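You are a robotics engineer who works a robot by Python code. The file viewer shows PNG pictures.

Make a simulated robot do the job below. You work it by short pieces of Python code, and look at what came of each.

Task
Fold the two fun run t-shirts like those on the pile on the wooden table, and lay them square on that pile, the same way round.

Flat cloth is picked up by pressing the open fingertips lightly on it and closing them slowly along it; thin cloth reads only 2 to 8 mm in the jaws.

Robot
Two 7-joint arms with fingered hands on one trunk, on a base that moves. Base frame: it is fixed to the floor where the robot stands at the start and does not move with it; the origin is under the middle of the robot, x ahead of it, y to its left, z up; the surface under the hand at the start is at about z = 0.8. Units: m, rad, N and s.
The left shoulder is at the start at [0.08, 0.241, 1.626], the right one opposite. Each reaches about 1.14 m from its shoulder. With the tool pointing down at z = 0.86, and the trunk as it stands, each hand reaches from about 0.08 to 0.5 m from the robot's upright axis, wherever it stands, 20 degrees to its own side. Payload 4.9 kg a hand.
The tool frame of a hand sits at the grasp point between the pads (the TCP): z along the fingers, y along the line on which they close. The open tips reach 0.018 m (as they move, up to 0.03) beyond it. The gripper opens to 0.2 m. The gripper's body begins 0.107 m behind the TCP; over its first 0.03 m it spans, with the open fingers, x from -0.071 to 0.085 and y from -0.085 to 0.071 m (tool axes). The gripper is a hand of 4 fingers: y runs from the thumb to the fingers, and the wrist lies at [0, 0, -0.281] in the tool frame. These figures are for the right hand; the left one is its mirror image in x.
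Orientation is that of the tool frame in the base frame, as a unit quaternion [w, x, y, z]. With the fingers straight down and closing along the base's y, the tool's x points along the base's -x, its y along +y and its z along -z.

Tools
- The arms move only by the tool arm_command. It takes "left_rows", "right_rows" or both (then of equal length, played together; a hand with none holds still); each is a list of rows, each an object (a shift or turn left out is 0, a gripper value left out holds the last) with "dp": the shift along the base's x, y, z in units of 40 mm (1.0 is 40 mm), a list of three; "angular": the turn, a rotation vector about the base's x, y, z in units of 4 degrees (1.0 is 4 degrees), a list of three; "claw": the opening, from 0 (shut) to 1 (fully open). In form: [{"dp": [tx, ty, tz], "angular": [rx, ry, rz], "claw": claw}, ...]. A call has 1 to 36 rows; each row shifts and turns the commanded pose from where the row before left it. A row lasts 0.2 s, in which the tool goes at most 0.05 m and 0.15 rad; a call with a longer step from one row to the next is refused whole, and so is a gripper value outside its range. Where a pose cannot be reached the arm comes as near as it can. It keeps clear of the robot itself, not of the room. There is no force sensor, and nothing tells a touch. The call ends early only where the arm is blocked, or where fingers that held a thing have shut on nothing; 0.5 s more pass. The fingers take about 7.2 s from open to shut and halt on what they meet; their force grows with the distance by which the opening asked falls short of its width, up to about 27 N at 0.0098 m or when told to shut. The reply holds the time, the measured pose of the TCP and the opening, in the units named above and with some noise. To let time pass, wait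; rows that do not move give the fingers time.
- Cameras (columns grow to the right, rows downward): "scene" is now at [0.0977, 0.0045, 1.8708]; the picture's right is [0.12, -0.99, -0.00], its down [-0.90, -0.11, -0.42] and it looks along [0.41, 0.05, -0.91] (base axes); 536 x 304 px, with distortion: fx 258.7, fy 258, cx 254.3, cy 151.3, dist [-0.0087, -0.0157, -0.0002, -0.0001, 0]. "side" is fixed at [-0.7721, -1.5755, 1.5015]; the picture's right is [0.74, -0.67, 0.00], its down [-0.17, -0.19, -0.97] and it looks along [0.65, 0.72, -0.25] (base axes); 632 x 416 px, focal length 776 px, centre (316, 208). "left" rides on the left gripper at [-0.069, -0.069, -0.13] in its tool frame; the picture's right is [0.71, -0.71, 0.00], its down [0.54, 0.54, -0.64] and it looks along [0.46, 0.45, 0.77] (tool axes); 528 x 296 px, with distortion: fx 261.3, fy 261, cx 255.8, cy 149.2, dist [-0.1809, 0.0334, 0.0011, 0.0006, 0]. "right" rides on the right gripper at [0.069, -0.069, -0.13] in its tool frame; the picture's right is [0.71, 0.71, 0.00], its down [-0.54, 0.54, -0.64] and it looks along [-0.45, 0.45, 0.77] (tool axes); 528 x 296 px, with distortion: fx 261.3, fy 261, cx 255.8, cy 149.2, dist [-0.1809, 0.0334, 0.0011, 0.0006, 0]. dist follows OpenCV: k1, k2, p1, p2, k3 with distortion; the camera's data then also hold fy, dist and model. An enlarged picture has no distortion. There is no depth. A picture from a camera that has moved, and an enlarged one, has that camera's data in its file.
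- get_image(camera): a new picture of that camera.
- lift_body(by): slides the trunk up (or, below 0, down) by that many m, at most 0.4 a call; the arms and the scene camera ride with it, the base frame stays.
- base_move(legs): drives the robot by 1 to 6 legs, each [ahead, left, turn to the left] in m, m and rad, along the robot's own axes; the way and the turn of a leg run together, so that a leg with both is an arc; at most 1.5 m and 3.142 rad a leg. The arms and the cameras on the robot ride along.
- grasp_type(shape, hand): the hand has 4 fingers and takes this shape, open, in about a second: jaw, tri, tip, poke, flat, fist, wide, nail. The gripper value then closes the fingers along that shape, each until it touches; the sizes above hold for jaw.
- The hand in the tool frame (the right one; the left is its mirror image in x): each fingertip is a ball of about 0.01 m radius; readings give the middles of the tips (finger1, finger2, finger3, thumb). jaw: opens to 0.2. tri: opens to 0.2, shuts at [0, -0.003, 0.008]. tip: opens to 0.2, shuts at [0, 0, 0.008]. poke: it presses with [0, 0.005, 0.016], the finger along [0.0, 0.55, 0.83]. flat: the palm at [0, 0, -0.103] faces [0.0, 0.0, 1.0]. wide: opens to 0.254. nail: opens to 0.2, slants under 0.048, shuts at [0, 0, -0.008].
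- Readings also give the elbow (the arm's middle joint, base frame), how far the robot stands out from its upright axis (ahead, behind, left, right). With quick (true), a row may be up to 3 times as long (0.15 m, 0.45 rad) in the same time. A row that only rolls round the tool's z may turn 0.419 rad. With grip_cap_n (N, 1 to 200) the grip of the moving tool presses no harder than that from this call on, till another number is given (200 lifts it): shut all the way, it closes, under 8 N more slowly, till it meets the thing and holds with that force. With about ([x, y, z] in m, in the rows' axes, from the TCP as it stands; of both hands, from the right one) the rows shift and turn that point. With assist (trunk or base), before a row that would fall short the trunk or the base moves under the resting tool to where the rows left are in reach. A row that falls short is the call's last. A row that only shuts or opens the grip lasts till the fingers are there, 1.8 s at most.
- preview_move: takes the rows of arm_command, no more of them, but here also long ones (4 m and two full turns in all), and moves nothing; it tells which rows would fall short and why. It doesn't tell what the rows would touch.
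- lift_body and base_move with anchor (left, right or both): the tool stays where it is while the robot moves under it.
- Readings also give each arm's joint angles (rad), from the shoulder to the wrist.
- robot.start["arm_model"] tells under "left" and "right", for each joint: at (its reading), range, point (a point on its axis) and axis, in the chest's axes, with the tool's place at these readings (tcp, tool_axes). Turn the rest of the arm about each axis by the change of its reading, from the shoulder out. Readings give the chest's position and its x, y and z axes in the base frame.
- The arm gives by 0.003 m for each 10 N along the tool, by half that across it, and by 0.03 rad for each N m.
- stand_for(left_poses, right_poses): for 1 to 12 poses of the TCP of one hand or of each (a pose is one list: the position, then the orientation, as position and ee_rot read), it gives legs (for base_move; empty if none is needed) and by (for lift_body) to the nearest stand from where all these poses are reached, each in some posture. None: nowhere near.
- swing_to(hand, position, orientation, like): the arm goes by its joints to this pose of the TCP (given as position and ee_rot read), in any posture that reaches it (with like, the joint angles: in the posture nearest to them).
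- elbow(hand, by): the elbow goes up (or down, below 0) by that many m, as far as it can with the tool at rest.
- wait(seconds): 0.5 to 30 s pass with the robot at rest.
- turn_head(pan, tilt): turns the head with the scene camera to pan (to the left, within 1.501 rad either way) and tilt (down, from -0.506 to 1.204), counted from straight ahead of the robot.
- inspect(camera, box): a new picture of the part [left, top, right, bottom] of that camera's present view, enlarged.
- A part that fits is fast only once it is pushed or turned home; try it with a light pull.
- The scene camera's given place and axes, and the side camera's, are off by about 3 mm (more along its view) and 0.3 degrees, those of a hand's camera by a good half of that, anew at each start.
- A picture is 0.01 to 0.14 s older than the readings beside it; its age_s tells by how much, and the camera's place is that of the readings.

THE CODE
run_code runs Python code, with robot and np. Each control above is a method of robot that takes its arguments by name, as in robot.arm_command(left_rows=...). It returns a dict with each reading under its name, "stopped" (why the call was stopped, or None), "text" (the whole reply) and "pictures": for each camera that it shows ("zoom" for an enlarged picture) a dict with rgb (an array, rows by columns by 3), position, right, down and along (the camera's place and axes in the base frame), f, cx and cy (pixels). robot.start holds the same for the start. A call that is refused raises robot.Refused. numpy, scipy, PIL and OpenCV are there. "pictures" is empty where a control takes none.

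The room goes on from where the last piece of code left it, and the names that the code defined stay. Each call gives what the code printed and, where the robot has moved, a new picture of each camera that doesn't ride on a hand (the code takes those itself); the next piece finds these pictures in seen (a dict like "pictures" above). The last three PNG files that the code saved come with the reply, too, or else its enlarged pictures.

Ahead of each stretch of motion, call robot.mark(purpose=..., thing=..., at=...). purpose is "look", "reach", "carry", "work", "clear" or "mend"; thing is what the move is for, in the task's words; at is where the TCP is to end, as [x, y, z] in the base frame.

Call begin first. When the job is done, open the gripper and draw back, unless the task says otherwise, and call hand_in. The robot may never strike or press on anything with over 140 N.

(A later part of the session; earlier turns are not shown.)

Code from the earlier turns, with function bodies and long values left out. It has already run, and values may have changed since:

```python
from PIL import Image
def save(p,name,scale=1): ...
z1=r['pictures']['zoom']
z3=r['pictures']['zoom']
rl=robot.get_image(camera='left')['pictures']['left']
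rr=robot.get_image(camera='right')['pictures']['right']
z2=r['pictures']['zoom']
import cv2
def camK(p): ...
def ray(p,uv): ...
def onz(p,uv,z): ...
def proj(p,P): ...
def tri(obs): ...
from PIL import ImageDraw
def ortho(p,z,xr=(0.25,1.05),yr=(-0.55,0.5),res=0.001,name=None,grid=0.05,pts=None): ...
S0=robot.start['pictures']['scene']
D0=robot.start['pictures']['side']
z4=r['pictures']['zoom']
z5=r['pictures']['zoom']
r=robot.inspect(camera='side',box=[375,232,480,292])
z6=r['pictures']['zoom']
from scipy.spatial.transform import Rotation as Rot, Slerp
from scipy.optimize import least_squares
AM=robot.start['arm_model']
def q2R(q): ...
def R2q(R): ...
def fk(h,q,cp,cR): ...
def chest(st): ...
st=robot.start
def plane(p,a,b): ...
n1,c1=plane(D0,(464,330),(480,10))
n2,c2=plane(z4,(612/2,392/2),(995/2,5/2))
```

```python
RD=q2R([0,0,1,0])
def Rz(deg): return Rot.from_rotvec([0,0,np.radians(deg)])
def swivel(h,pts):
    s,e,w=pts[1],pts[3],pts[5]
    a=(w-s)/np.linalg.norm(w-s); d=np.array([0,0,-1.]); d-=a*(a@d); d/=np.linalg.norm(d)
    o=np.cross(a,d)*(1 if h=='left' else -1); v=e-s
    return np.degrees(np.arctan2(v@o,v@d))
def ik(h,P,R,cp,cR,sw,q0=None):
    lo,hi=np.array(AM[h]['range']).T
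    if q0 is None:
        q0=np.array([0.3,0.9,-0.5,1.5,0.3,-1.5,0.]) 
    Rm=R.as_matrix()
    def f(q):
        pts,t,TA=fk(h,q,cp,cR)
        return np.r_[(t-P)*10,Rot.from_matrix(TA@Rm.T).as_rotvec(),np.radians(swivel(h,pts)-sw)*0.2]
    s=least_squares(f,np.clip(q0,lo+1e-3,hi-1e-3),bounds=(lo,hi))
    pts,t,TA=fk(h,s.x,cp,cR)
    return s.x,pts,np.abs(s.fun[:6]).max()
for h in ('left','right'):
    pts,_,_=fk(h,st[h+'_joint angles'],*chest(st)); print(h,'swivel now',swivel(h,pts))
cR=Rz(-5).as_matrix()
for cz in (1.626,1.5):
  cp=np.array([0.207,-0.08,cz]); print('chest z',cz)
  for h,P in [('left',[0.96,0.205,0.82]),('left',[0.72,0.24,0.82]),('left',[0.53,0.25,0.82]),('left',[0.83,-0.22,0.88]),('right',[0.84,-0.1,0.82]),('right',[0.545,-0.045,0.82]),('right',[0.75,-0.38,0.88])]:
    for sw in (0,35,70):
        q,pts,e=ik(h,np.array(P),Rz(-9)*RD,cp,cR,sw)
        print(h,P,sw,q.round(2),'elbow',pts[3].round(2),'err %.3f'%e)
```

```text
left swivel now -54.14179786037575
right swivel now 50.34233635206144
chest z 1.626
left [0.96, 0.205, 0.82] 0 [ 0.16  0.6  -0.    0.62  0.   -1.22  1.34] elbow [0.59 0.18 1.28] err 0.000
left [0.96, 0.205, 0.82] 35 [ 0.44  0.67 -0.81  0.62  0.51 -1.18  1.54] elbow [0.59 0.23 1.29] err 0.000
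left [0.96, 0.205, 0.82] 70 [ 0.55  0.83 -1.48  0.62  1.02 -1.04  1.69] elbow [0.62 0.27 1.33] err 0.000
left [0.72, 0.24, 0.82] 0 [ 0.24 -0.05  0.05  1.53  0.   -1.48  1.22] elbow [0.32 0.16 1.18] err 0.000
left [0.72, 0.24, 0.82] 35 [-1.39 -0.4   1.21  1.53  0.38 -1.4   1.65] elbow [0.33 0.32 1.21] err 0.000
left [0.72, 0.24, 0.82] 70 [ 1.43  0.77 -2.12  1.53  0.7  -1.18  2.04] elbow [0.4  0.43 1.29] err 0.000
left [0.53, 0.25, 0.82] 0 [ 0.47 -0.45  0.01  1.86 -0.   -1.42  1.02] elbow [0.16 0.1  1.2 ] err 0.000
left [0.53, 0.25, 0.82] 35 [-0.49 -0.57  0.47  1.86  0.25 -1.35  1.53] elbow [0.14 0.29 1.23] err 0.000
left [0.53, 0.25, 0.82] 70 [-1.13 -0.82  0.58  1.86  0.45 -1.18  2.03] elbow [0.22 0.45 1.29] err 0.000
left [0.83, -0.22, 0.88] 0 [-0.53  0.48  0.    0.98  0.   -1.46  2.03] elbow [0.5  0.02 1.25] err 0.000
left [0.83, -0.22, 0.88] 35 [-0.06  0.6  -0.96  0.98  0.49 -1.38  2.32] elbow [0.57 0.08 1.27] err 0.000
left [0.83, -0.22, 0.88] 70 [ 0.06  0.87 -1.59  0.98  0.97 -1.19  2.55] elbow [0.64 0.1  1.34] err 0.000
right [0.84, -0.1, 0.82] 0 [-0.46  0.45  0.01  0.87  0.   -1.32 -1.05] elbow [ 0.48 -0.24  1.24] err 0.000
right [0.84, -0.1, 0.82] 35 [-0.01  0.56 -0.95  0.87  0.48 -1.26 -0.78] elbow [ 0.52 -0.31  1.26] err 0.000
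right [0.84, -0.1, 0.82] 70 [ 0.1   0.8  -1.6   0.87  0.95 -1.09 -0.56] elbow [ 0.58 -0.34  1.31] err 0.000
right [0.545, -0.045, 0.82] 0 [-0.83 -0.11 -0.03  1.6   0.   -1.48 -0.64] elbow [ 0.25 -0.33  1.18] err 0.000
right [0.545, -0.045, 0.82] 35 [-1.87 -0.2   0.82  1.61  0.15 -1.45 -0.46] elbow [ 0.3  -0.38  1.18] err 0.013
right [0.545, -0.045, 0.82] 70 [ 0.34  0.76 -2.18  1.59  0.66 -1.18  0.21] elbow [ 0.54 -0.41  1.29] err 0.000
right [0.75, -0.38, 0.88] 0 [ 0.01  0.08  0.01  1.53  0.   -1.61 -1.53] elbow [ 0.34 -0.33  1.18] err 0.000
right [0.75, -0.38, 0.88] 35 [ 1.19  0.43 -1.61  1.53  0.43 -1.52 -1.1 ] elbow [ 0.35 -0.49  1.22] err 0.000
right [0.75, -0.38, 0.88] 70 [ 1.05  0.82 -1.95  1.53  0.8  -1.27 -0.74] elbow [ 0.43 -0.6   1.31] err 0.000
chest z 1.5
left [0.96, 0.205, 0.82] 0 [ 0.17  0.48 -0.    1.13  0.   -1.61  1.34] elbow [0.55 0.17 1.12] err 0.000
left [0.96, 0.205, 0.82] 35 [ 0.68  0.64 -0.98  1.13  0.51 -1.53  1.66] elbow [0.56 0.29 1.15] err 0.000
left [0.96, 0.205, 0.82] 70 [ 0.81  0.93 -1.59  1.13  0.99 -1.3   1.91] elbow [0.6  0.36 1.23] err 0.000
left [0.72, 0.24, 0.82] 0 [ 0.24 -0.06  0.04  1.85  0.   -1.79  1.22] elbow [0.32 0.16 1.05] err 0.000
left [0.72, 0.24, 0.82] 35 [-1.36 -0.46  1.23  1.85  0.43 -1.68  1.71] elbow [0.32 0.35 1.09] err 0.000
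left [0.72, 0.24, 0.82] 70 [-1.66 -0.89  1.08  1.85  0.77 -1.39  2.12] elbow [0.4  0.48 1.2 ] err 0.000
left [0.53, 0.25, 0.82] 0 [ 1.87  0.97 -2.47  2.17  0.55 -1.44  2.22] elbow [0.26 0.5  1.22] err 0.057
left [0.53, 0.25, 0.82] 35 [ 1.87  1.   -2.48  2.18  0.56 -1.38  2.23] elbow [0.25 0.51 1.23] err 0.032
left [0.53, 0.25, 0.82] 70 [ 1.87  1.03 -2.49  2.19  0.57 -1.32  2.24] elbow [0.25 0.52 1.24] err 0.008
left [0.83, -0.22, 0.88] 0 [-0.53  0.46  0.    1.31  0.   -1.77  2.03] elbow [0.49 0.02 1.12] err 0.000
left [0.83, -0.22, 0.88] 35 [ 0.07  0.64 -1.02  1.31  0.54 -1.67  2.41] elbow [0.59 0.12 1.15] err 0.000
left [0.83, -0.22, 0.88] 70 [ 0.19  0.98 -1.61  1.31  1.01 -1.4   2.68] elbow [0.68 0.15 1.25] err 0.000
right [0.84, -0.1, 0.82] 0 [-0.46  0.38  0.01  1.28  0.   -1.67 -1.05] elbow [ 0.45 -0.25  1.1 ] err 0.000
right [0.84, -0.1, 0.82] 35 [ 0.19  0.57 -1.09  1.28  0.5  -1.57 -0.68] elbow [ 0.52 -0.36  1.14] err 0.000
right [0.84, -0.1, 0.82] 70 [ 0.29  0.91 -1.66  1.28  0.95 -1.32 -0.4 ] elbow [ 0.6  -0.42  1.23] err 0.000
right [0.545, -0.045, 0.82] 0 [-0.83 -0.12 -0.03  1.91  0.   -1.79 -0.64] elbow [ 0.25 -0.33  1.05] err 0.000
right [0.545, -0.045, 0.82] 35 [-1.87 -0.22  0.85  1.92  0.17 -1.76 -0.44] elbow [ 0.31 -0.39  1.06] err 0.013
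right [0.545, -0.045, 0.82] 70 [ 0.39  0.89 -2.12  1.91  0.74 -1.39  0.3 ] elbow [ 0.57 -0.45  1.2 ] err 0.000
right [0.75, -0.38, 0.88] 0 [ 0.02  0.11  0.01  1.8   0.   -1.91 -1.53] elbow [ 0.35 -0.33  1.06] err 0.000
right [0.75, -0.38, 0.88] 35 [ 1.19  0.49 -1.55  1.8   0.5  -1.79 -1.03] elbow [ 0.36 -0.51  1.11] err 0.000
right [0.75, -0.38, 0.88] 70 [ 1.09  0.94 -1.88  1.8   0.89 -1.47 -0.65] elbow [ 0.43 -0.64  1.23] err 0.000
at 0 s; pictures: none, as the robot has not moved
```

```python
def room_dist(P):
    P=np.atleast_2d(P)
    # table-aligned frame at the post
    ex=np.array([np.cos(np.radians(-5)),np.sin(np.radians(-5))]); ey=np.array([-ex[1],ex[0]])
    dl=(np.array([0.415,0.442])-P[:,:2])@ey      # left wall
    db=(np.array([1.112,0.378])-P[:,:2])@ex      # back wall
    c=np.array([0.692,-0.499])-0.02*ex+0.02*ey   # shelf's front-left corner
    a=(c-P[:,:2])@ex; b=(P[:,:2]-c)@ey
    ds=np.where((a>0)&(b>0),np.hypot(a,b),np.maximum(a,b))
    return dl,db,ds
def arm_clear(h,pts):
    out=[]
    segs=[(pts[1],pts[3],0.075,0.065),(pts[3],pts[5],0.06,0.05)]
    PP=np.vstack([np.linspace(a,b,12) for a,b,_,_ in segs]); rr_=np.r_[tuple(np.linspace(r0,r1,12) for _,_,r0,r1 in segs)]
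    return [round(float((d-rr_).min()),3) for d in room_dist(PP)]
cR=np.eye(3)
for bx,by in [(0.2,-0.11),(0.2,-0.07),(0.17,-0.09)]:
  cp=np.array([bx+0.005,by,1.52]); print('base',bx,by)
  for h,P in [('left',[0.97,0.18,0.82]),('left',[0.72,0.24,0.82]),('left',[0.53,0.25,0.82]),('right',[0.845,-0.1,0.82]),('right',[0.845,-0.1,0.96]),('right',[0.68,-0.07,0.82]),('right',[0.545,-0.045,0.82])]:
    s=''
    for sw in (35,50,65):
        q0=np.array([0.8,0.8,-1.5,1.5,0.6,-1.5,0])
        q,pts,e=ik(h,np.array(P),Rz(-9)*RD,cp,cR,sw,q0)
        s+=' | %d j1-3 %s %s e%.2f'%(sw,q[:3].round(1),arm_clear(h,pts)[0 if h=='left' else 2],e)
    print(h,P,s)
print(robot.preview_move(right_rows=[{'dp':[-1.4,6.8,0],'claw':0.25}])['text'])
print(robot.preview_move(right_rows=[{'dp':[-1.4,6.8,0],'claw':0.25}]).keys())
```

```text
base 0.2 -0.11
left [0.97, 0.18, 0.82]  | 35 j1-3 [ 0.5  0.7 -0.9] 0.123 e0.00 | 50 j1-3 [ 0.5  0.8 -1.2] 0.093 e0.00 | 65 j1-3 [ 0.6  0.9 -1.4] 0.069 e0.00
left [0.72, 0.24, 0.82]  | 35 j1-3 [ 1.6  0.4 -1.8] 0.066 e0.00 | 50 j1-3 [ 1.5  0.6 -1.9] -0.001 e0.00 | 65 j1-3 [ 1.4  0.8 -2. ] -0.055 e0.00
left [0.53, 0.25, 0.82]  | 35 j1-3 [ 1.9  0.9 -2.4] -0.067 e0.03 | 50 j1-3 [ 1.9  0.9 -2.4] -0.07 e0.02 | 65 j1-3 [ 1.9  0.9 -2.4] -0.073 e0.01
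right [0.845, -0.1, 0.82]  | 35 j1-3 [ 0.2  0.6 -1.1] 0.109 e0.00 | 50 j1-3 [ 0.3  0.7 -1.4] 0.063 e0.00 | 65 j1-3 [ 0.3  0.8 -1.6] 0.024 e0.00
right [0.845, -0.1, 0.96]  | 35 j1-3 [ 0.3  0.6 -1.1] 0.078 e0.00 | 50 j1-3 [ 0.4  0.8 -1.3] 0.024 e0.00 | 65 j1-3 [ 0.4  1.  -1.6] -0.02 e0.00
right [0.68, -0.07, 0.82]  | 35 j1-3 [ 0.6  0.4 -1.6] 0.152 e0.00 | 50 j1-3 [ 0.6  0.6 -1.8] 0.091 e0.00 | 65 j1-3 [ 0.5  0.8 -1.9] 0.034 e0.00
right [0.545, -0.045, 0.82]  | 35 j1-3 [ 0.8  0.5 -2. ] 0.175 e0.00 | 50 j1-3 [ 0.6  0.6 -2. ] 0.101 e0.00 | 65 j1-3 [ 0.4  0.8 -2.1] 0.037 e0.00
base 0.2 -0.07
left [0.97, 0.18, 0.82]  | 35 j1-3 [ 0.4  0.7 -0.9] 0.099 e0.00 | 50 j1-3 [ 0.5  0.8 -1.2] 0.069 e0.00 | 65 j1-3 [ 0.5  0.9 -1.4] 0.046 e0.00
left [0.72, 0.24, 0.82]  | 35 j1-3 [ 1.6  0.4 -1.8] 0.028 e0.00 | 50 j1-3 [ 1.4  0.6 -1.9] -0.037 e0.00 | 65 j1-3 [ 1.3  0.8 -2. ] -0.089 e0.00
left [0.53, 0.25, 0.82]  | 35 j1-3 [ 1.9  0.9 -2.5] -0.088 e0.02 | 50 j1-3 [ 1.9  0.9 -2.5] -0.092 e0.01 | 65 j1-3 [ 1.9  0.9 -2.5] -0.095 e0.00
right [0.845, -0.1, 0.82]  | 35 j1-3 [ 0.3  0.5 -1.1] 0.128 e0.00 | 50 j1-3 [ 0.4  0.7 -1.4] 0.079 e0.00 | 65 j1-3 [ 0.4  0.8 -1.6] 0.037 e0.00
right [0.845, -0.1, 0.96]  | 35 j1-3 [ 0.4  0.6 -1.1] 0.097 e0.00 | 50 j1-3 [ 0.5  0.8 -1.4] 0.042 e0.00 | 65 j1-3 [ 0.5  1.  -1.6] -0.004 e0.00
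right [0.68, -0.07, 0.82]  | 35 j1-3 [ 0.8  0.4 -1.7] 0.171 e0.00 | 50 j1-3 [ 0.7  0.6 -1.8] 0.112 e0.00 | 65 j1-3 [ 0.6  0.8 -2. ] 0.052 e0.00
right [0.545, -0.045, 0.82]  | 35 j1-3 [ 1.   0.5 -2.2] 0.198 e0.00 | 50 j1-3 [ 0.7  0.6 -2.1] 0.122 e0.00 | 65 j1-3 [ 0.6  0.8 -2.2] 0.053 e0.00
base 0.17 -0.09
left [0.97, 0.18, 0.82]  | 35 j1-3 [ 0.3  0.8 -0.8] 0.133 e0.00 | 50 j1-3 [ 0.4  0.8 -1.1] 0.111 e0.00 | 65 j1-3 [ 0.4  0.9 -1.4] 0.094 e0.00
left [0.72, 0.24, 0.82]  | 35 j1-3 [ 1.4  0.4 -1.7] 0.049 e0.00 | 50 j1-3 [ 1.4  0.6 -1.8] -0.014 e0.00 | 65 j1-3 [ 1.3  0.8 -1.9] -0.064 e0.00
left [0.53, 0.25, 0.82]  | 35 j1-3 [ 1.9  0.8 -2.4] -0.056 e0.02 | 50 j1-3 [ 1.9  0.8 -2.4] -0.06 e0.01 | 65 j1-3 [ 1.8  0.9 -2.4] -0.069 e0.00
right [0.845, -0.1, 0.82]  | 35 j1-3 [ 0.2  0.6 -1. ] 0.137 e0.00 | 50 j1-3 [ 0.3  0.7 -1.3] 0.094 e0.00 | 65 j1-3 [ 0.3  0.9 -1.6] 0.057 e0.00
right [0.845, -0.1, 0.96]  | 35 j1-3 [ 0.3  0.7 -1. ] 0.105 e0.00 | 50 j1-3 [ 0.4  0.8 -1.3] 0.054 e0.00 | 65 j1-3 [ 0.4  1.  -1.5] 0.012 e0.00
right [0.68, -0.07, 0.82]  | 35 j1-3 [ 0.6  0.5 -1.6] 0.177 e0.00 | 50 j1-3 [ 0.6  0.6 -1.7] 0.123 e0.00 | 65 j1-3 [ 0.5  0.8 -1.9] 0.067 e0.00
right [0.545, -0.045, 0.82]  | 35 j1-3 [ 0.8  0.5 -2. ] 0.211 e0.00 | 50 j1-3 [ 0.6  0.6 -2. ] 0.139 e0.00 | 65 j1-3 [ 0.5  0.8 -2.1] 0.074 e0.00
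every row is in reach
right fingertips at the last pose, as now bent (base frame): [[0.535, 0.009, 1.065], [0.644, 0.118, 1.065], [0.753, 0.009, 1.065], [0.644, -0.101, 1.065]]
dict_keys(['stopped', 'text', 'every row is in reach', 'right fingertips at the last pose, as now bent (base frame)', 'pictures'])
at 0 s; pictures: scene, side
```

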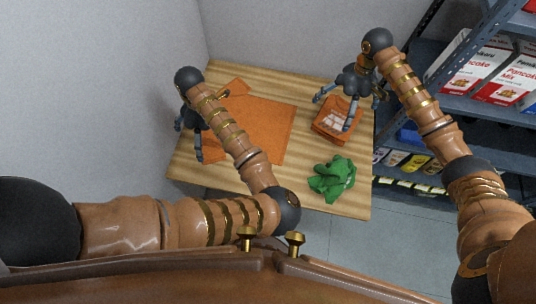

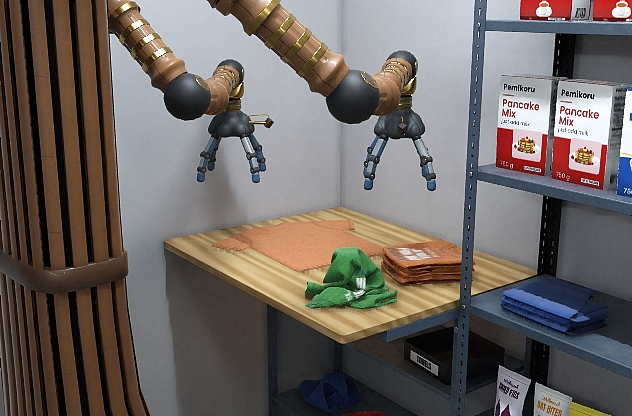

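```python
cp,cR=chest(st)
tg={}
for h,P,yaw,sw in [('left',[0.65,0.20,0.98],-99,5),('right',[0.57,-0.08,0.98],-9,20)]:
    q,pts,e=ik(h,np.array(P),Rz(yaw)*RD,cp,cR,sw,np.array([0.2,0.4,-0.3,1.5,0.1,-1.5,-0.3]))
    print(h,q.round(2),pts[3].round(2),e)
    tg[h]=(P,R2q(Rz(yaw)*RD),q)
    q0=np.array(st[h+'_joint angles'])
    for a in np.linspace(0,1,6):
        pts,t,TA=fk(h,q0+(q-q0)*a,cp,cR)
        print('  ',t.round(2),TA[:,2].round(2),pts[3].round(2),arm_clear(h,pts))
    pts,t,TA=fk(h,q,cp+np.array([0.24,-0.05,0]),cR); print(' after base',t.round(2),arm_clear(h,pts))
```

```text
left [ 0.14  0.28 -0.27  1.53  0.08 -1.8  -0.02] [0.24 0.25 1.21] 1.7319479184152442e-12
   [0.53 0.24 1.03] [-0. -0. -1.] [ 0.22 -0.03  1.29] [0.143, 0.515, 0.575]
   [0.67 0.27 1.11] [ 0.23  0.02 -0.97] [0.27 0.03 1.28] [0.116, 0.444, 0.584]
   [0.74 0.27 1.16] [ 0.33  0.04 -0.94] [0.3  0.1  1.26] [0.11, 0.4, 0.624]
   [0.76 0.26 1.15] [ 0.32  0.05 -0.95] [0.3  0.17 1.24] [0.121, 0.376, 0.655]
   [0.73 0.24 1.08] [ 0.21  0.03 -0.98] [0.28 0.22 1.23] [0.141, 0.372, 0.654]
   [0.65 0.2  0.98] [-0.  0. -1.] [0.24 0.25 1.21] [0.139, 0.395, 0.628]
 after base [0.89 0.15 0.98] [0.168, 0.151, 0.594]
right [ 0.64  0.31 -1.18  1.69  0.29 -1.8  -0.82] [ 0.22 -0.3   1.2 ] 2.6645352591003757e-14
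   [ 0.7  -0.26  1.07] [ 0. -0. -1.] [ 0.33 -0.46  1.32] [0.627, 0.309, 0.127]
   [ 0.68 -0.22  1.05] [ 0.01  0.   -1.  ] [ 0.32 -0.43  1.29] [0.588, 0.332, 0.168]
   [ 0.66 -0.18  1.03] [ 0.01  0.01 -1.  ] [ 0.3  -0.39  1.27] [0.552, 0.358, 0.21]
   [ 0.63 -0.14  1.01] [ 0.01  0.01 -1.  ] [ 0.28 -0.36  1.24] [0.517, 0.386, 0.253]
   [ 0.6  -0.11  0.99] [ 0.01  0.01 -1.  ] [ 0.25 -0.33  1.22] [0.486, 0.417, 0.295]
   [ 0.57 -0.08  0.98] [-0. -0. -1.] [ 0.22 -0.3   1.2 ] [0.457, 0.45, 0.338]
 after base [ 0.81 -0.13  0.98] [0.485, 0.207, 0.163]
at 0 s; pictures: none, as the robot has not moved
```

```python
ST=dict(robot.start)
def upd(r):
    global ST
    for k,v in r.items():
        if k not in('pictures','text'): ST[k]=v
    if r.get('stopped'): print('STOPPED:',r['stopped'])
    return r
def show():
    cp,cR=chest(ST)
    for h in('left','right'):
        pts,t,TA=fk(h,ST[h+'_joint angles'],cp,cR)
        print(h,np.round(ST[h+'_position'],4),'w',ST[h+'_grip_width'],'zax',q2R(ST[h+'_ee_rot']).as_matrix()[:,2].round(2),'q',np.round(ST[h+'_joint angles'],2),'elb',ST[h+'_elbow'],'sw %.0f'%swivel(h,pts),'clr',arm_clear(h,pts))
    print('t',ST['time_s'],'base',ST['robot x, y, heading'],'chest',ST['chest position'])
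for h,P,yaw,sw in [('right',[0.58,-0.11,0.99],-9,20),('left',[0.64,0.17,0.99],-99,5)]:
    q,pts,e=ik(h,np.array(P),Rz(yaw)*RD,cp,cR,sw,np.array([0.2,0.4,-0.3,1.5,0.1,-1.5,-0.3]))
    robot.mark(purpose='reach',thing='orange fun run t-shirt',at=P)
    r=upd(robot.swing_to(hand=h,position=P,orientation=R2q(Rz(yaw)*RD),like=[float(x) for x in q]))
    show()
print(r['text'])
```

```text
left [0.5372 0.2356 1.0317] w 0.2 zax [-0.01  0.   -1.  ] q [-1.24  0.76  1.81  1.95 -0.74 -1.69  0.81] elb [0.217, -0.03, 1.295] sw -54 clr [0.144, 0.514, 0.576]
right [ 0.5801 -0.1095  0.9903] w 0.2 zax [ 0.  0. -1.] q [ 0.69  0.29 -1.15  1.73  0.27 -1.83 -0.9 ] elb [0.215, -0.303, 1.202] sw 19 clr [0.485, 0.443, 0.32]
t 3.2 base [0.0022, 0.0011, 0.0] chest [0.0056, -0.0012, 1.6257]
left [0.6399 0.1703 0.9903] w 0.2 zax [ 0.01 -0.   -1.  ] q [ 0.11  0.26 -0.29  1.6   0.08 -1.83  0.04] elb [0.232, 0.246, 1.203] sw 5 clr [0.145, 0.408, 0.601]
right [ 0.5801 -0.1088  0.9904] w 0.2 zax [ 0.  0. -1.] q [ 0.69  0.29 -1.15  1.73  0.27 -1.83 -0.9 ] elb [0.215, -0.303, 1.202] sw 18 clr [0.484, 0.443, 0.321]
t 9.3 base [0.0022, 0.0011, 0.0] chest [0.006, 0.0, 1.6257]
time_s: 9.3
left_position: [0.6399, 0.1703, 0.9903]
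left_ee_rot: [0.002, 0.76, 0.649, 0.002]
left_grip_width: 0.2
left_shape: jaw
left_fingertips: [[-0.1103, 0.0006, 0.0079], [-0.0008, 0.1094, 0.0075], [0.1099, 0.0004, 0.0078], [-0.0007, -0.1103, 0.0079]]
left_joint angles: [0.11, 0.257, -0.291, 1.595, 0.075, -1.833, 0.035]
left_elbow: [0.232, 0.246, 1.203]
right_position: [0.5801, -0.1088, 0.9904]
right_ee_rot: [0.002, 0.078, 0.997, 0.002]
right_grip_width: 0.2
right_shape: jaw
right_fingertips: [[0.1089, -0.0001, 0.0076], [0.0001, 0.1088, 0.0082], [-0.1092, 0.0002, 0.008], [0.0002, -0.1095, 0.0083]]
right_joint angles: [0.691, 0.288, -1.152, 1.73, 0.271, -1.833, -0.895]
right_elbow: [0.215, -0.303, 1.202]
trunk travel left (down, up): [-0.644, 0.196]
robot x, y, heading: [0.0022, 0.0011, 0.0]
stands out: [0.76, 0.3, 0.33, 0.38]
chest position: [0.006, 0.0, 1.6257]
chest axes: [[1.0, -0.0001, -0.0037], [0.0001, 1.0, 0.0], [0.0037, 0.0, 1.0]]
head pan, tilt: [0.122, 1.136]
at 9 s; pictures: scene, side
```

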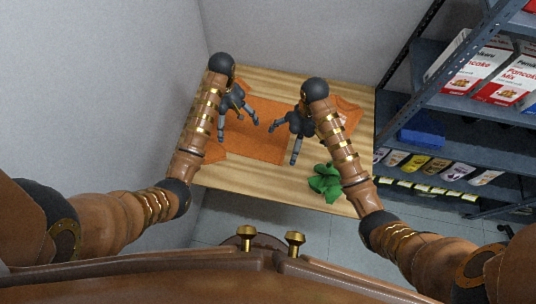

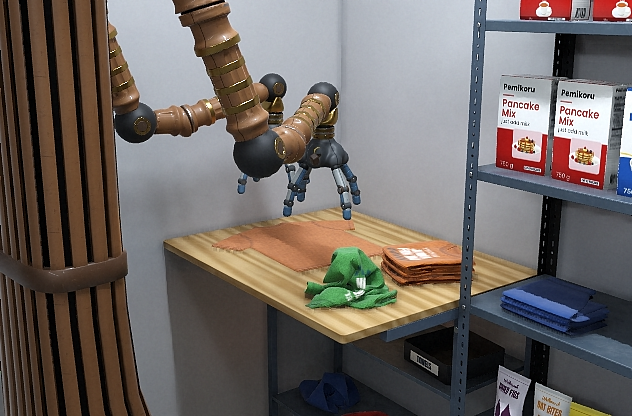

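```python
def pic(c): return robot.get_image(camera=c)['pictures'][c]
def zoom(c,box): return robot.inspect(camera=c,box=box)['pictures']['zoom']
L1=pic('left');R1=pic('right');S1=zoom('scene',[160,50,390,230])
robot.mark(purpose='reach',thing='orange fun run t-shirt',at=[0.88,0.12,0.99])
r=upd(robot.base_move(legs=[[0.24,-0.05,0.0]])); show()
L2=pic('left');R2=pic('right');S2=pic('scene')
def stack(ps,name,scale=1.0):
    ims=[np.asarray(p['rgb'] if isinstance(p,dict) else p).astype(np.uint8) for p in ps]
    H=max(i.shape[0] for i in ims);W=max(i.shape[1] for i in ims)
    n=len(ims);rows=(n+1)//2
    C=np.zeros((H*rows,W*min(n,2),3),np.uint8)
    for k,i in enumerate(ims): C[(k//2)*H:(k//2)*H+i.shape[0],(k%2)*W:(k%2)*W+i.shape[1]]=i
    I=Image.fromarray(C); I=I.resize((int(I.width*scale),int(I.height*scale)),Image.LANCZOS); I.save(name)
stack([L1,R1,L2,R2],'a.png',1.3)
ortho(S1,0.803,name='b.png')
ortho(S2,0.803,name='c.png')
```

```text
left [0.8761 0.1235 0.9897] w 0.2 zax [-0. -0. -1.] q [ 0.11  0.26 -0.29  1.6   0.08 -1.84  0.04] elb [0.467, 0.198, 1.203] sw 5 clr [0.172, 0.167, 0.568]
right [ 0.8177 -0.1561  0.9895] w 0.2 zax [-0.01  0.   -1.  ] q [ 0.69  0.29 -1.15  1.73  0.27 -1.84 -0.89] elb [0.452, -0.351, 1.202] sw 18 clr [0.509, 0.201, 0.16]
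t 11.4 base [0.2359, -0.051, 0.005] chest [0.2464, -0.0502, 1.6257]
at 11 s; pictures: scene, side, a.png, b.png, c.png
```

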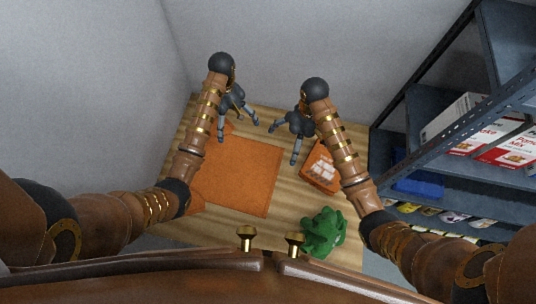

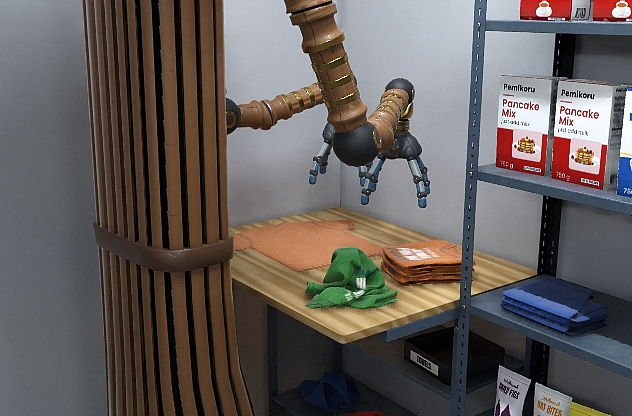

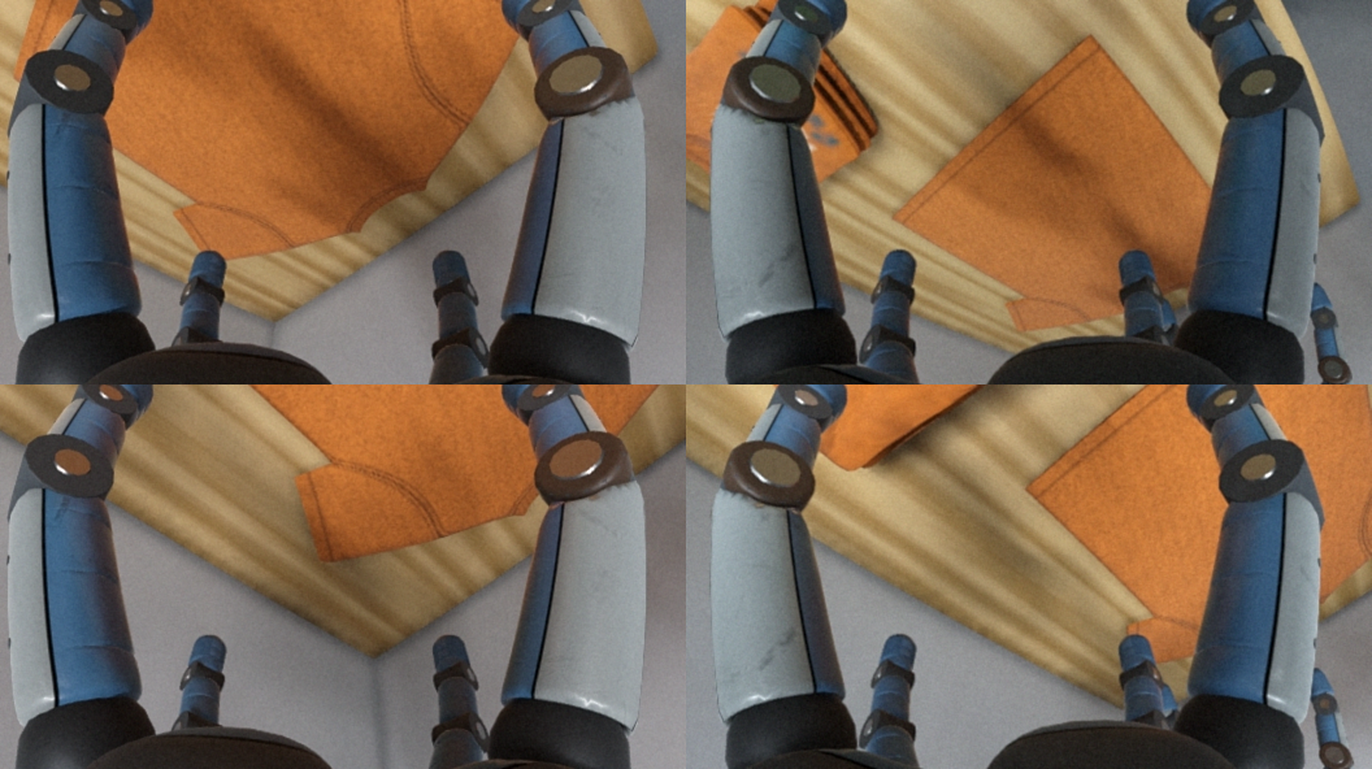

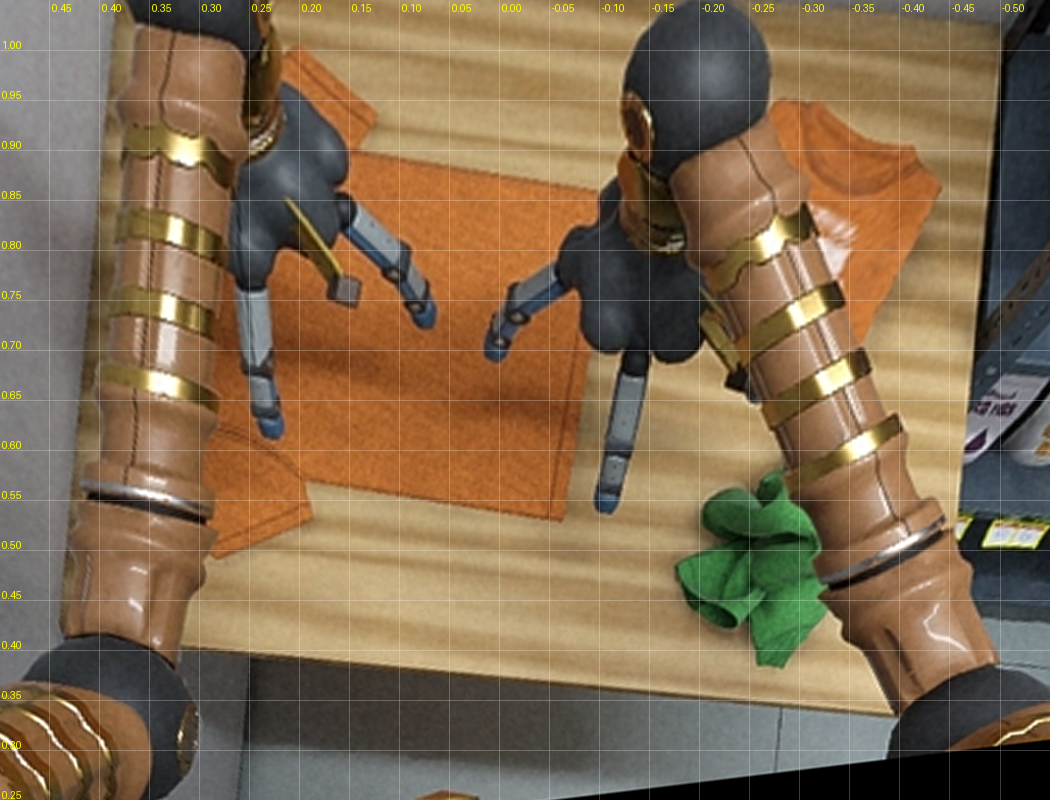

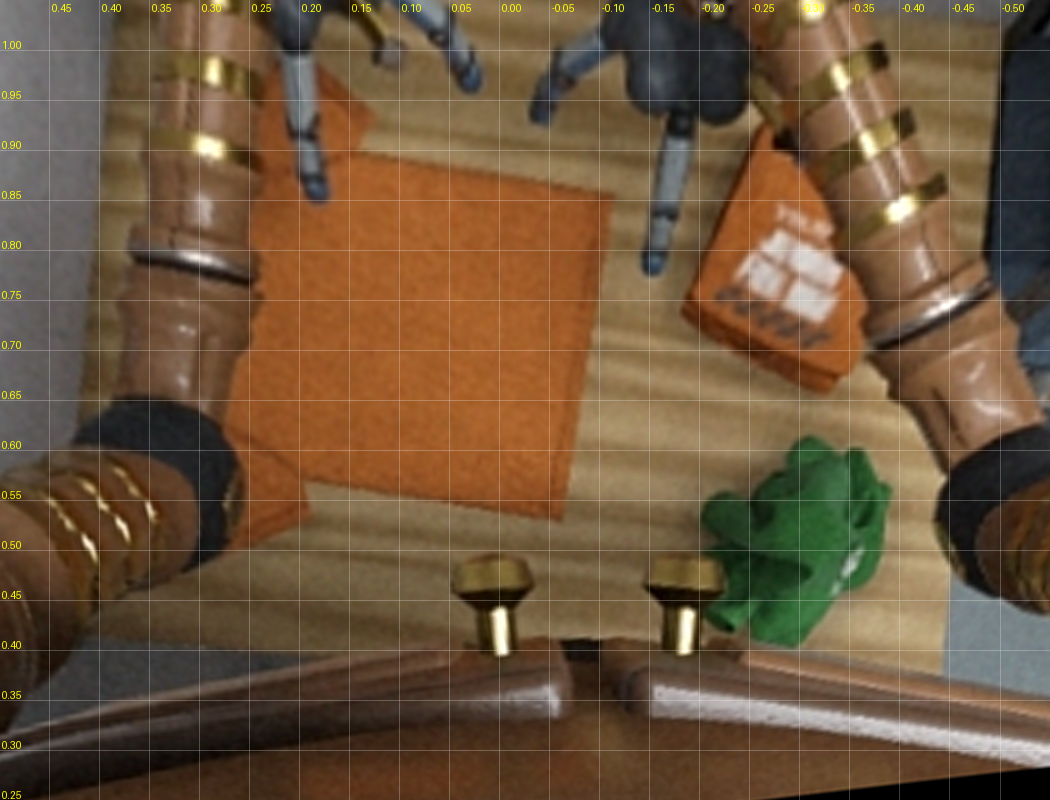

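```python
def crop(p,uv,h=20,s=8):
    im=np.asarray(p['rgb']).astype(np.uint8)
    M=np.array([[s,0,-(uv[0]-h)*s],[0,s,-(uv[1]-h)*s]],float)
    o=cv2.warpAffine(im,M,(2*h*s,2*h*s),flags=cv2.INTER_CUBIC)
    cv2.drawMarker(o,(h*s,h*s),(0,255,255),cv2.MARKER_CROSS,14,1); return o
def k(x,y,col,row): return (x/1.3-528*col-0.12,y/1.3-296*row-0.12)
obs={'sleeve_low':[(L1,k(173,210,0,0)),(L2,k(295,476,0,1))],
 'armpit':[(L1,k(193,203,0,0)),(L2,k(331,462,0,1))],
 'hem_far':[(R1,k(892,217,1,0)),(R2,k(1026,490,1,1)),(rr,(253.5,137.5))],
 'neck_far':[(L1,k(360,233,0,0))],
 'sleeve_top':[(L2,k(325,562,0,1)),(R1,k(1019,332,1,0))],
 'corner':[(L1,k(273,321,0,0)),(L2,k(375,657,0,1))]}
cr=[]
for n,o in obs.items():
    if len(o)>1: print(n,tri(o))
    print('   on z',[onz(p,uv,0.803).round(4) for p,uv in o])
    cr+=[crop(p,uv) for p,uv in o]
Image.fromarray(np.vstack([np.hstack(cr[i*4:i*4+4]) for i in range(3)])).save('a.png')
ortho(L1,0.803,xr=(0.45,1.1),yr=(-0.15,0.45),res=0.0007,name='b.png',grid=0.02)
ortho(R1,0.803,xr=(0.45,1.1),yr=(-0.35,0.25),res=0.0007,name='c.png',grid=0.02)
```

```text
sleeve_low (array([0.92567664, 0.11450888, 0.80356666]), [0.00029988873395321136, 0.00029988873395328026])
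   on z [array([0.9262, 0.1142, 0.803 ]), array([0.926 , 0.1149, 0.803 ])]
armpit (array([0.89174146, 0.133267  , 0.80817002]), [0.0007715999482236639, 0.0007715999482235231])
   on z [array([0.8969, 0.1328, 0.803 ]), array([0.8935, 0.1352, 0.803 ])]
hem_far (array([ 0.85297393, -0.12122143,  0.8018425 ]), [0.0016816697280591193, 0.0014693625746087398, 0.0012693944056971175])
   on z [array([ 0.8506, -0.123 ,  0.803 ]), array([ 0.854 , -0.1209,  0.803 ]), array([ 0.8516, -0.1208,  0.803 ])]
   on z [array([0.8119, 0.3407, 0.803 ])]
sleeve_top (array([0.99471934, 0.19610047, 0.80728526]), [0.0034741035045561786, 0.003474103504556357])
   on z [array([0.9952, 0.2006, 0.803 ]), array([1.0038, 0.1984, 0.803 ])]
corner (array([1.09432281, 0.36286287, 0.80519722]), [0.0013522473541170488, 0.001352247354117263])
   on z [array([1.0961, 0.3629, 0.803 ]), array([1.0975, 0.3668, 0.803 ])]
at 11 s; pictures: a.png, b.png, c.png
```

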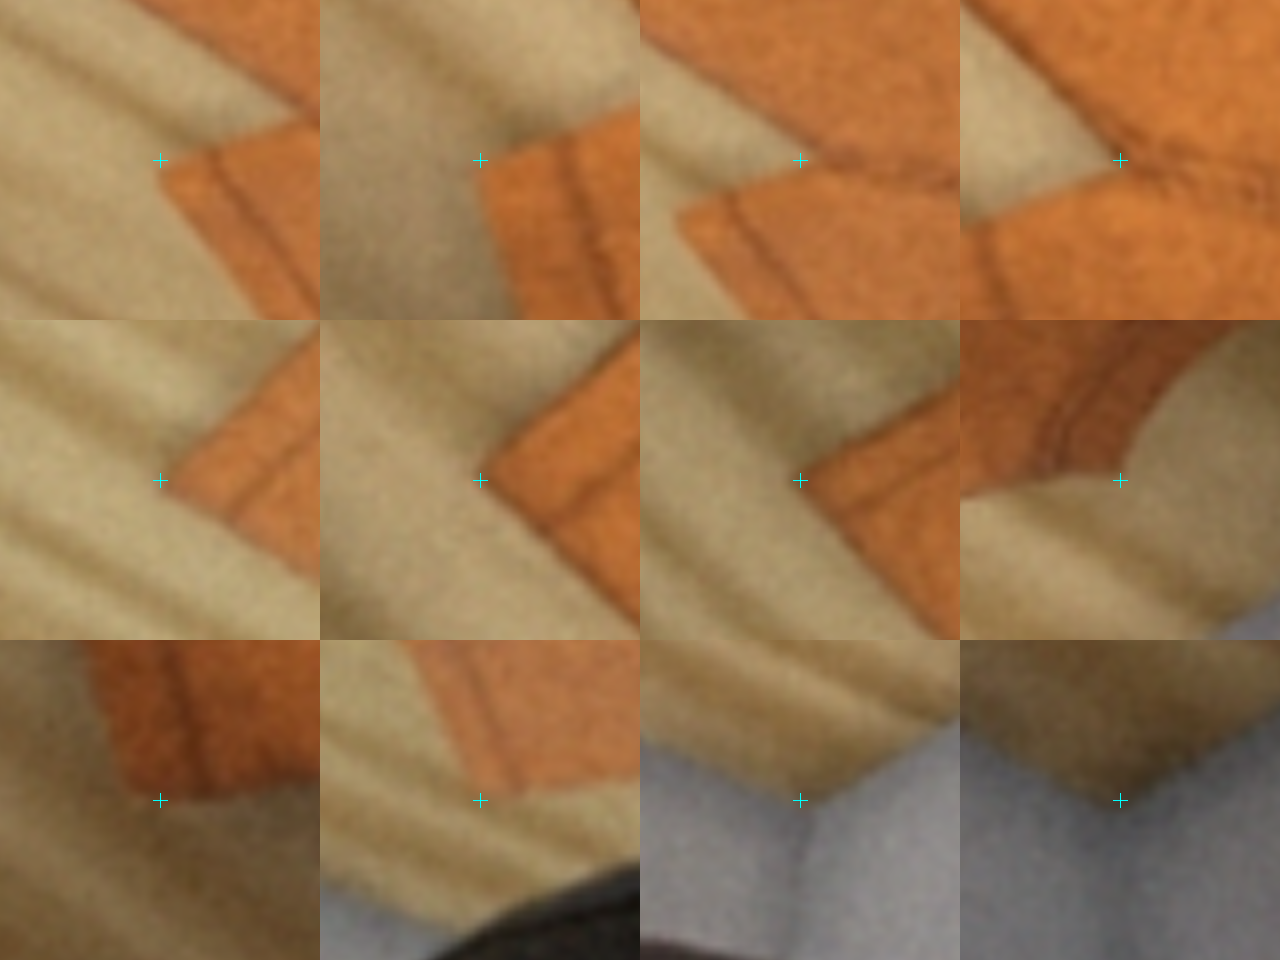

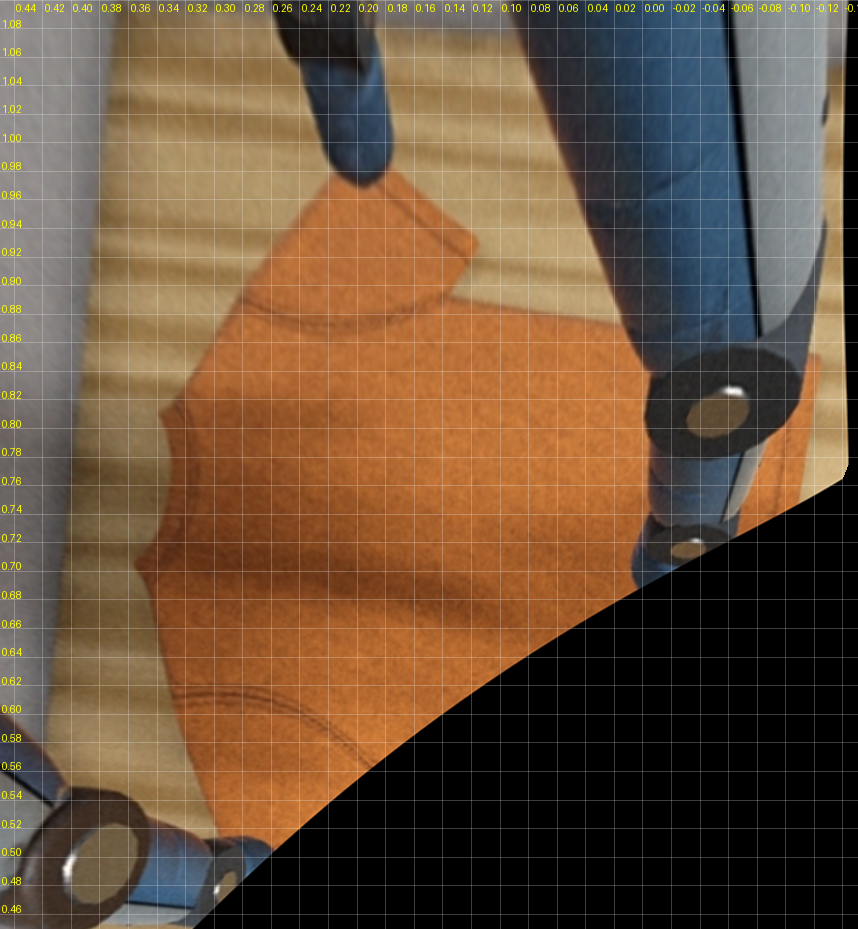

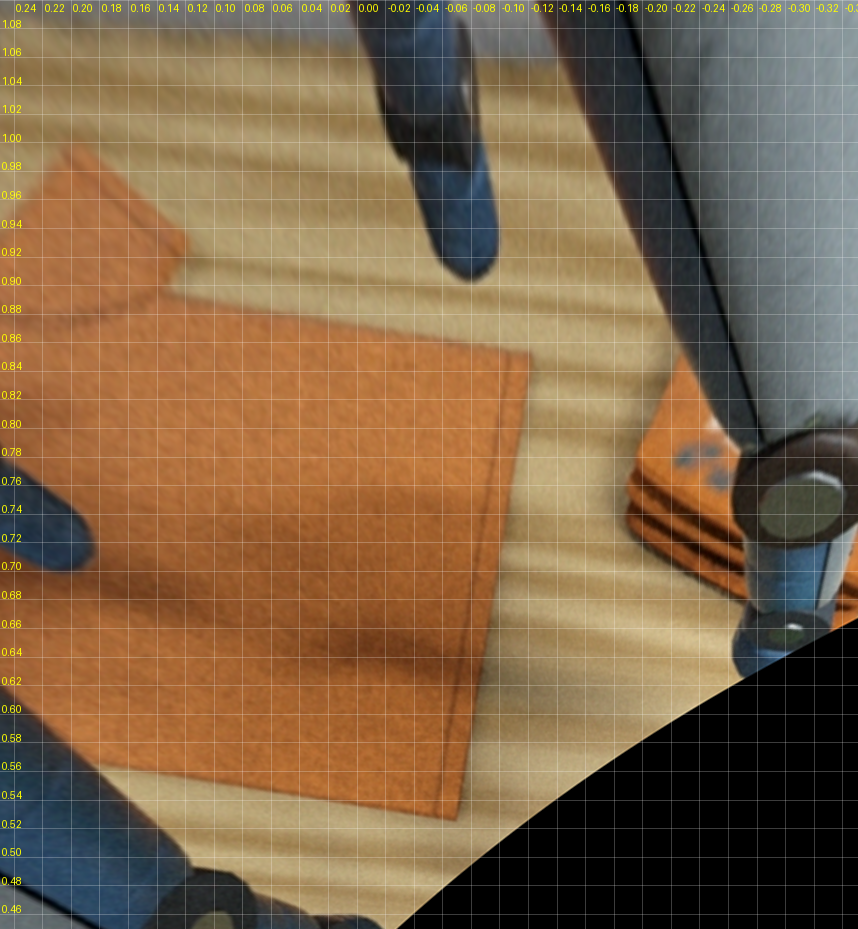

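```python
CMD={}
def sync():
    for h in('left','right'):
        c=CMD[h][2] if h in CMD else ST[h+'_grip_width']
        CMD[h]=[np.array(ST[h+'_position'],float),q2R(ST[h+'_ee_rot']),c]
def ease(a): return a*a*(3-2*a)
def line(h,P=None,R=None,w=None,n=10,start=None,smooth=True,wfirst=True):
    P0,R0,w0=start if start is not None else CMD[h]
    P=P0 if P is None else np.array(P,float); R=R0 if R is None else R; w=w0 if w is None else w
    rv=(R*R0.inv()).as_rotvec(); out=[]
    for i in range(1,n+1):
        a=ease(i/n) if smooth else i/n
        out.append([P0+(P-P0)*a,Rot.from_rotvec(rv*a)*R0,w if wfirst else w0+(w-w0)*i/n])
    return out
from scipy.interpolate import PchipInterpolator, CubicSpline
from scipy.spatial.transform import RotationSpline
def path(h,keys,start=None):
    """keys: list of (row index, P, R, w); smooth through them, at rest at both ends"""
    P0,R0,w0=start if start is not None else CMD[h]
    T=[0];Ps=[P0];Rs=[R0];ws=[w0]
    for t,P,R,w in keys:
        T.append(t);Ps.append(Ps[-1] if P is None else np.array(P,float));Rs.append(Rs[-1] if R is None else R);ws.append(ws[-1] if w is None else w)
    Tp=[-1]+T+[T[-1]+1]
    f=PchipInterpolator(Tp,np.array([Ps[0]]+Ps+[Ps[-1]]),axis=0)
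    g=PchipInterpolator(Tp,[0]+list(range(len(T)))+[len(T)-1])
    out=[]
    for i in range(1,T[-1]+1):
        k=int(np.searchsorted(T,i)); a=float(np.clip(g(i)-(k-1),0,1))
        out.append([f(i),Rot.from_rotvec((Rs[k]*Rs[k-1].inv()).as_rotvec()*a)*Rs[k-1],ws[k]])
    return out
def torows(h,tr,start=None):
    P0,R0,w0=start if start is not None else CMD[h]; rows=[]
    for P,R,w in tr:
        rows.append({'dp':[float(x) for x in (P-P0)/0.04],'angular':[float(x) for x in np.degrees((R*R0.inv()).as_rotvec())/4],'claw':float(np.clip(w/0.2,0,1))})
        P0,R0=P,R
    return rows
def pad(L,R):
    n=max(len(L or []),len(R or []))
    if L: L=L+[L[-1]]*(n-len(L))
    if R: R=R+[R[-1]]*(n-len(R))
    return L,R,n
def prev(L=None,R=None):
    L,R,n=pad(L,R); kw={}
    if n>36:
        idx=np.unique(np.linspace(0,n-1,36).round().astype(int))
        L=[L[i] for i in idx] if L else L; R=[R[i] for i in idx] if R else R
    if L: kw['left_rows']=torows('left',L)
    if R: kw['right_rows']=torows('right',R)
    t=robot.preview_move(**kw)['text']; print(t); return t.startswith('every row is in reach')
def go(L=None,R=None,**kw2):
    L,R,n=pad(L,R)
    for h,tr in(('left',L),('right',R)):
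        if tr:
            rows=torows(h,tr)
            m=max(np.linalg.norm(r['dp'])*0.04 for r in rows); a=max(np.radians(np.linalg.norm(r['angular'])*4) for r in rows)
            if not kw2.get('quick'): assert m<0.0499 and a<0.1499,(h,m,a)
    for i in range(0,n,36):
        kw=dict(kw2)
        if L: kw['left_rows']=torows('left',L[i:i+36])
        if R: kw['right_rows']=torows('right',R[i:i+36])
        r=upd(robot.arm_command(**kw))
        if L: CMD['left']=list(L[min(i+36,n)-1])
        if R: CMD['right']=list(R[min(i+36,n)-1])
        if r.get('stopped'): print(r['text']); sync(); return r
    return r
def err():
    for h in('left','right'):
        print(h,'meas-cmd mm',((np.array(ST[h+'_position'])-CMD[h][0])*1000).round(1),'deg',np.degrees((q2R(ST[h+'_ee_rot'])*CMD[h][1].inv()).as_rotvec()).round(1),'w',ST[h+'_grip_width'],'tips',ST[h+'_fingertips'])
O=np.array([0.6895,-0.095,0]); U=np.array([0.157,0.9876,0]); V=np.array([0.9876,-0.157,0]); Z=np.array([0,0,1.])
def sh(s,t,z): return O+s*U+t*V+z*Z
robot.mark(purpose='reach',thing='orange fun run t-shirt, far sleeve and hem corner',at=list(sh(0.335,0.2175,0.82)))
upd(robot.grasp_type(shape='tip',hand='left'))
sync()
L=line('left',sh(0.335,0.2175,0.85),Rz(-99)*RD,0.036,n=28)
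R=line('right',sh(0.038,0.152,0.85),Rz(-9)*RD,0.036,n=28)
print(ST['left_fingertips'])
ok=prev(L,R)
```

```text
[[-0.1419, 0.0, -0.0102], [-0.0008, 0.1094, 0.0075], [0.1416, -0.0002, -0.0105], [-0.0007, -0.1103, 0.0079]]
every row is in reach
left fingertips at the last pose, as now bent (base frame): [[0.936, 0.061, 0.86], [1.067, 0.184, 0.842], [0.98, 0.341, 0.86], [0.849, 0.218, 0.842]]
right fingertips at the last pose, as now bent (base frame): [[0.739, -0.065, 0.842], [0.864, 0.025, 0.842], [0.954, -0.1, 0.842], [0.829, -0.191, 0.842]]
at 12 s; pictures: scene, side
```

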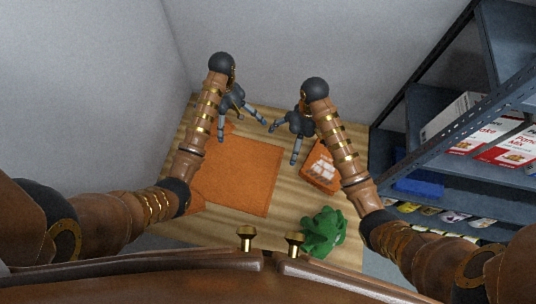

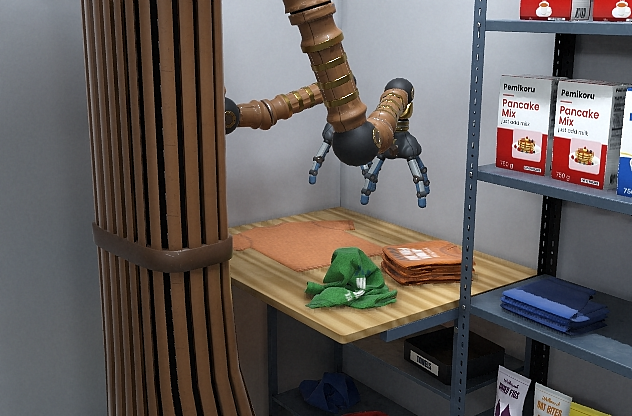

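```python
r=go(L,R); show(); err()
L3=pic('left');R3=pic('right')
stack([L3,R3],'a.png',1.4)
ortho(L3,0.803,xr=(0.82,1.1),yr=(0.05,0.35),res=0.0004,name='b.png',grid=0.02,pts=[sh(0.335,0.2175+d,0) for d in(-0.028,0.028)])
ortho(R3,0.803,xr=(0.72,1.0),yr=(-0.22,0.08),res=0.0004,name='c.png',grid=0.02,pts=[sh(0.038+a,0.152+d,0) for a,d in((0,-0.028),(0,0.028),(0.028,0),(-0.028,0))])
```

```text
left [0.9574 0.2013 0.8497] w 0.0355 zax [-0. -0. -1.] q [ 0.14  0.48 -0.25  0.92  0.12 -1.39 -0.1 ] elb [0.555, 0.218, 1.247] sw 8 clr [0.14, 0.093, 0.636]
right [ 0.8469 -0.0826  0.8504] w 0.0358 zax [-0. -0. -1.] q [ 0.34  0.41 -1.08  1.23  0.37 -1.44 -0.75] elb [0.515, -0.32, 1.224] sw 28 clr [0.433, 0.177, 0.16]
t 21.4 base [0.2391, -0.0476, 0.001] chest [0.2424, -0.0483, 1.6257]
left meas-cmd mm [ 0.5 -0.4 -0.3] deg [-0.1  0.2  0.2] w 0.0355 tips [[-0.1461, -0.0005, -0.0124], [0.0007, 0.0264, 0.0075], [0.1457, 0.0, -0.0126], [0.0, -0.0276, 0.0084]]
right meas-cmd mm [ 1.3 -1.3  0.4] deg [-0.1  0.2 -0.1] w 0.0358 tips [[0.028, -0.0001, 0.0091], [0.0004, 0.0279, 0.0075], [-0.0285, 0.0, 0.0079], [0.0004, -0.0276, 0.0075]]
at 21 s; pictures: scene, side, a.png, b.png, c.png
```

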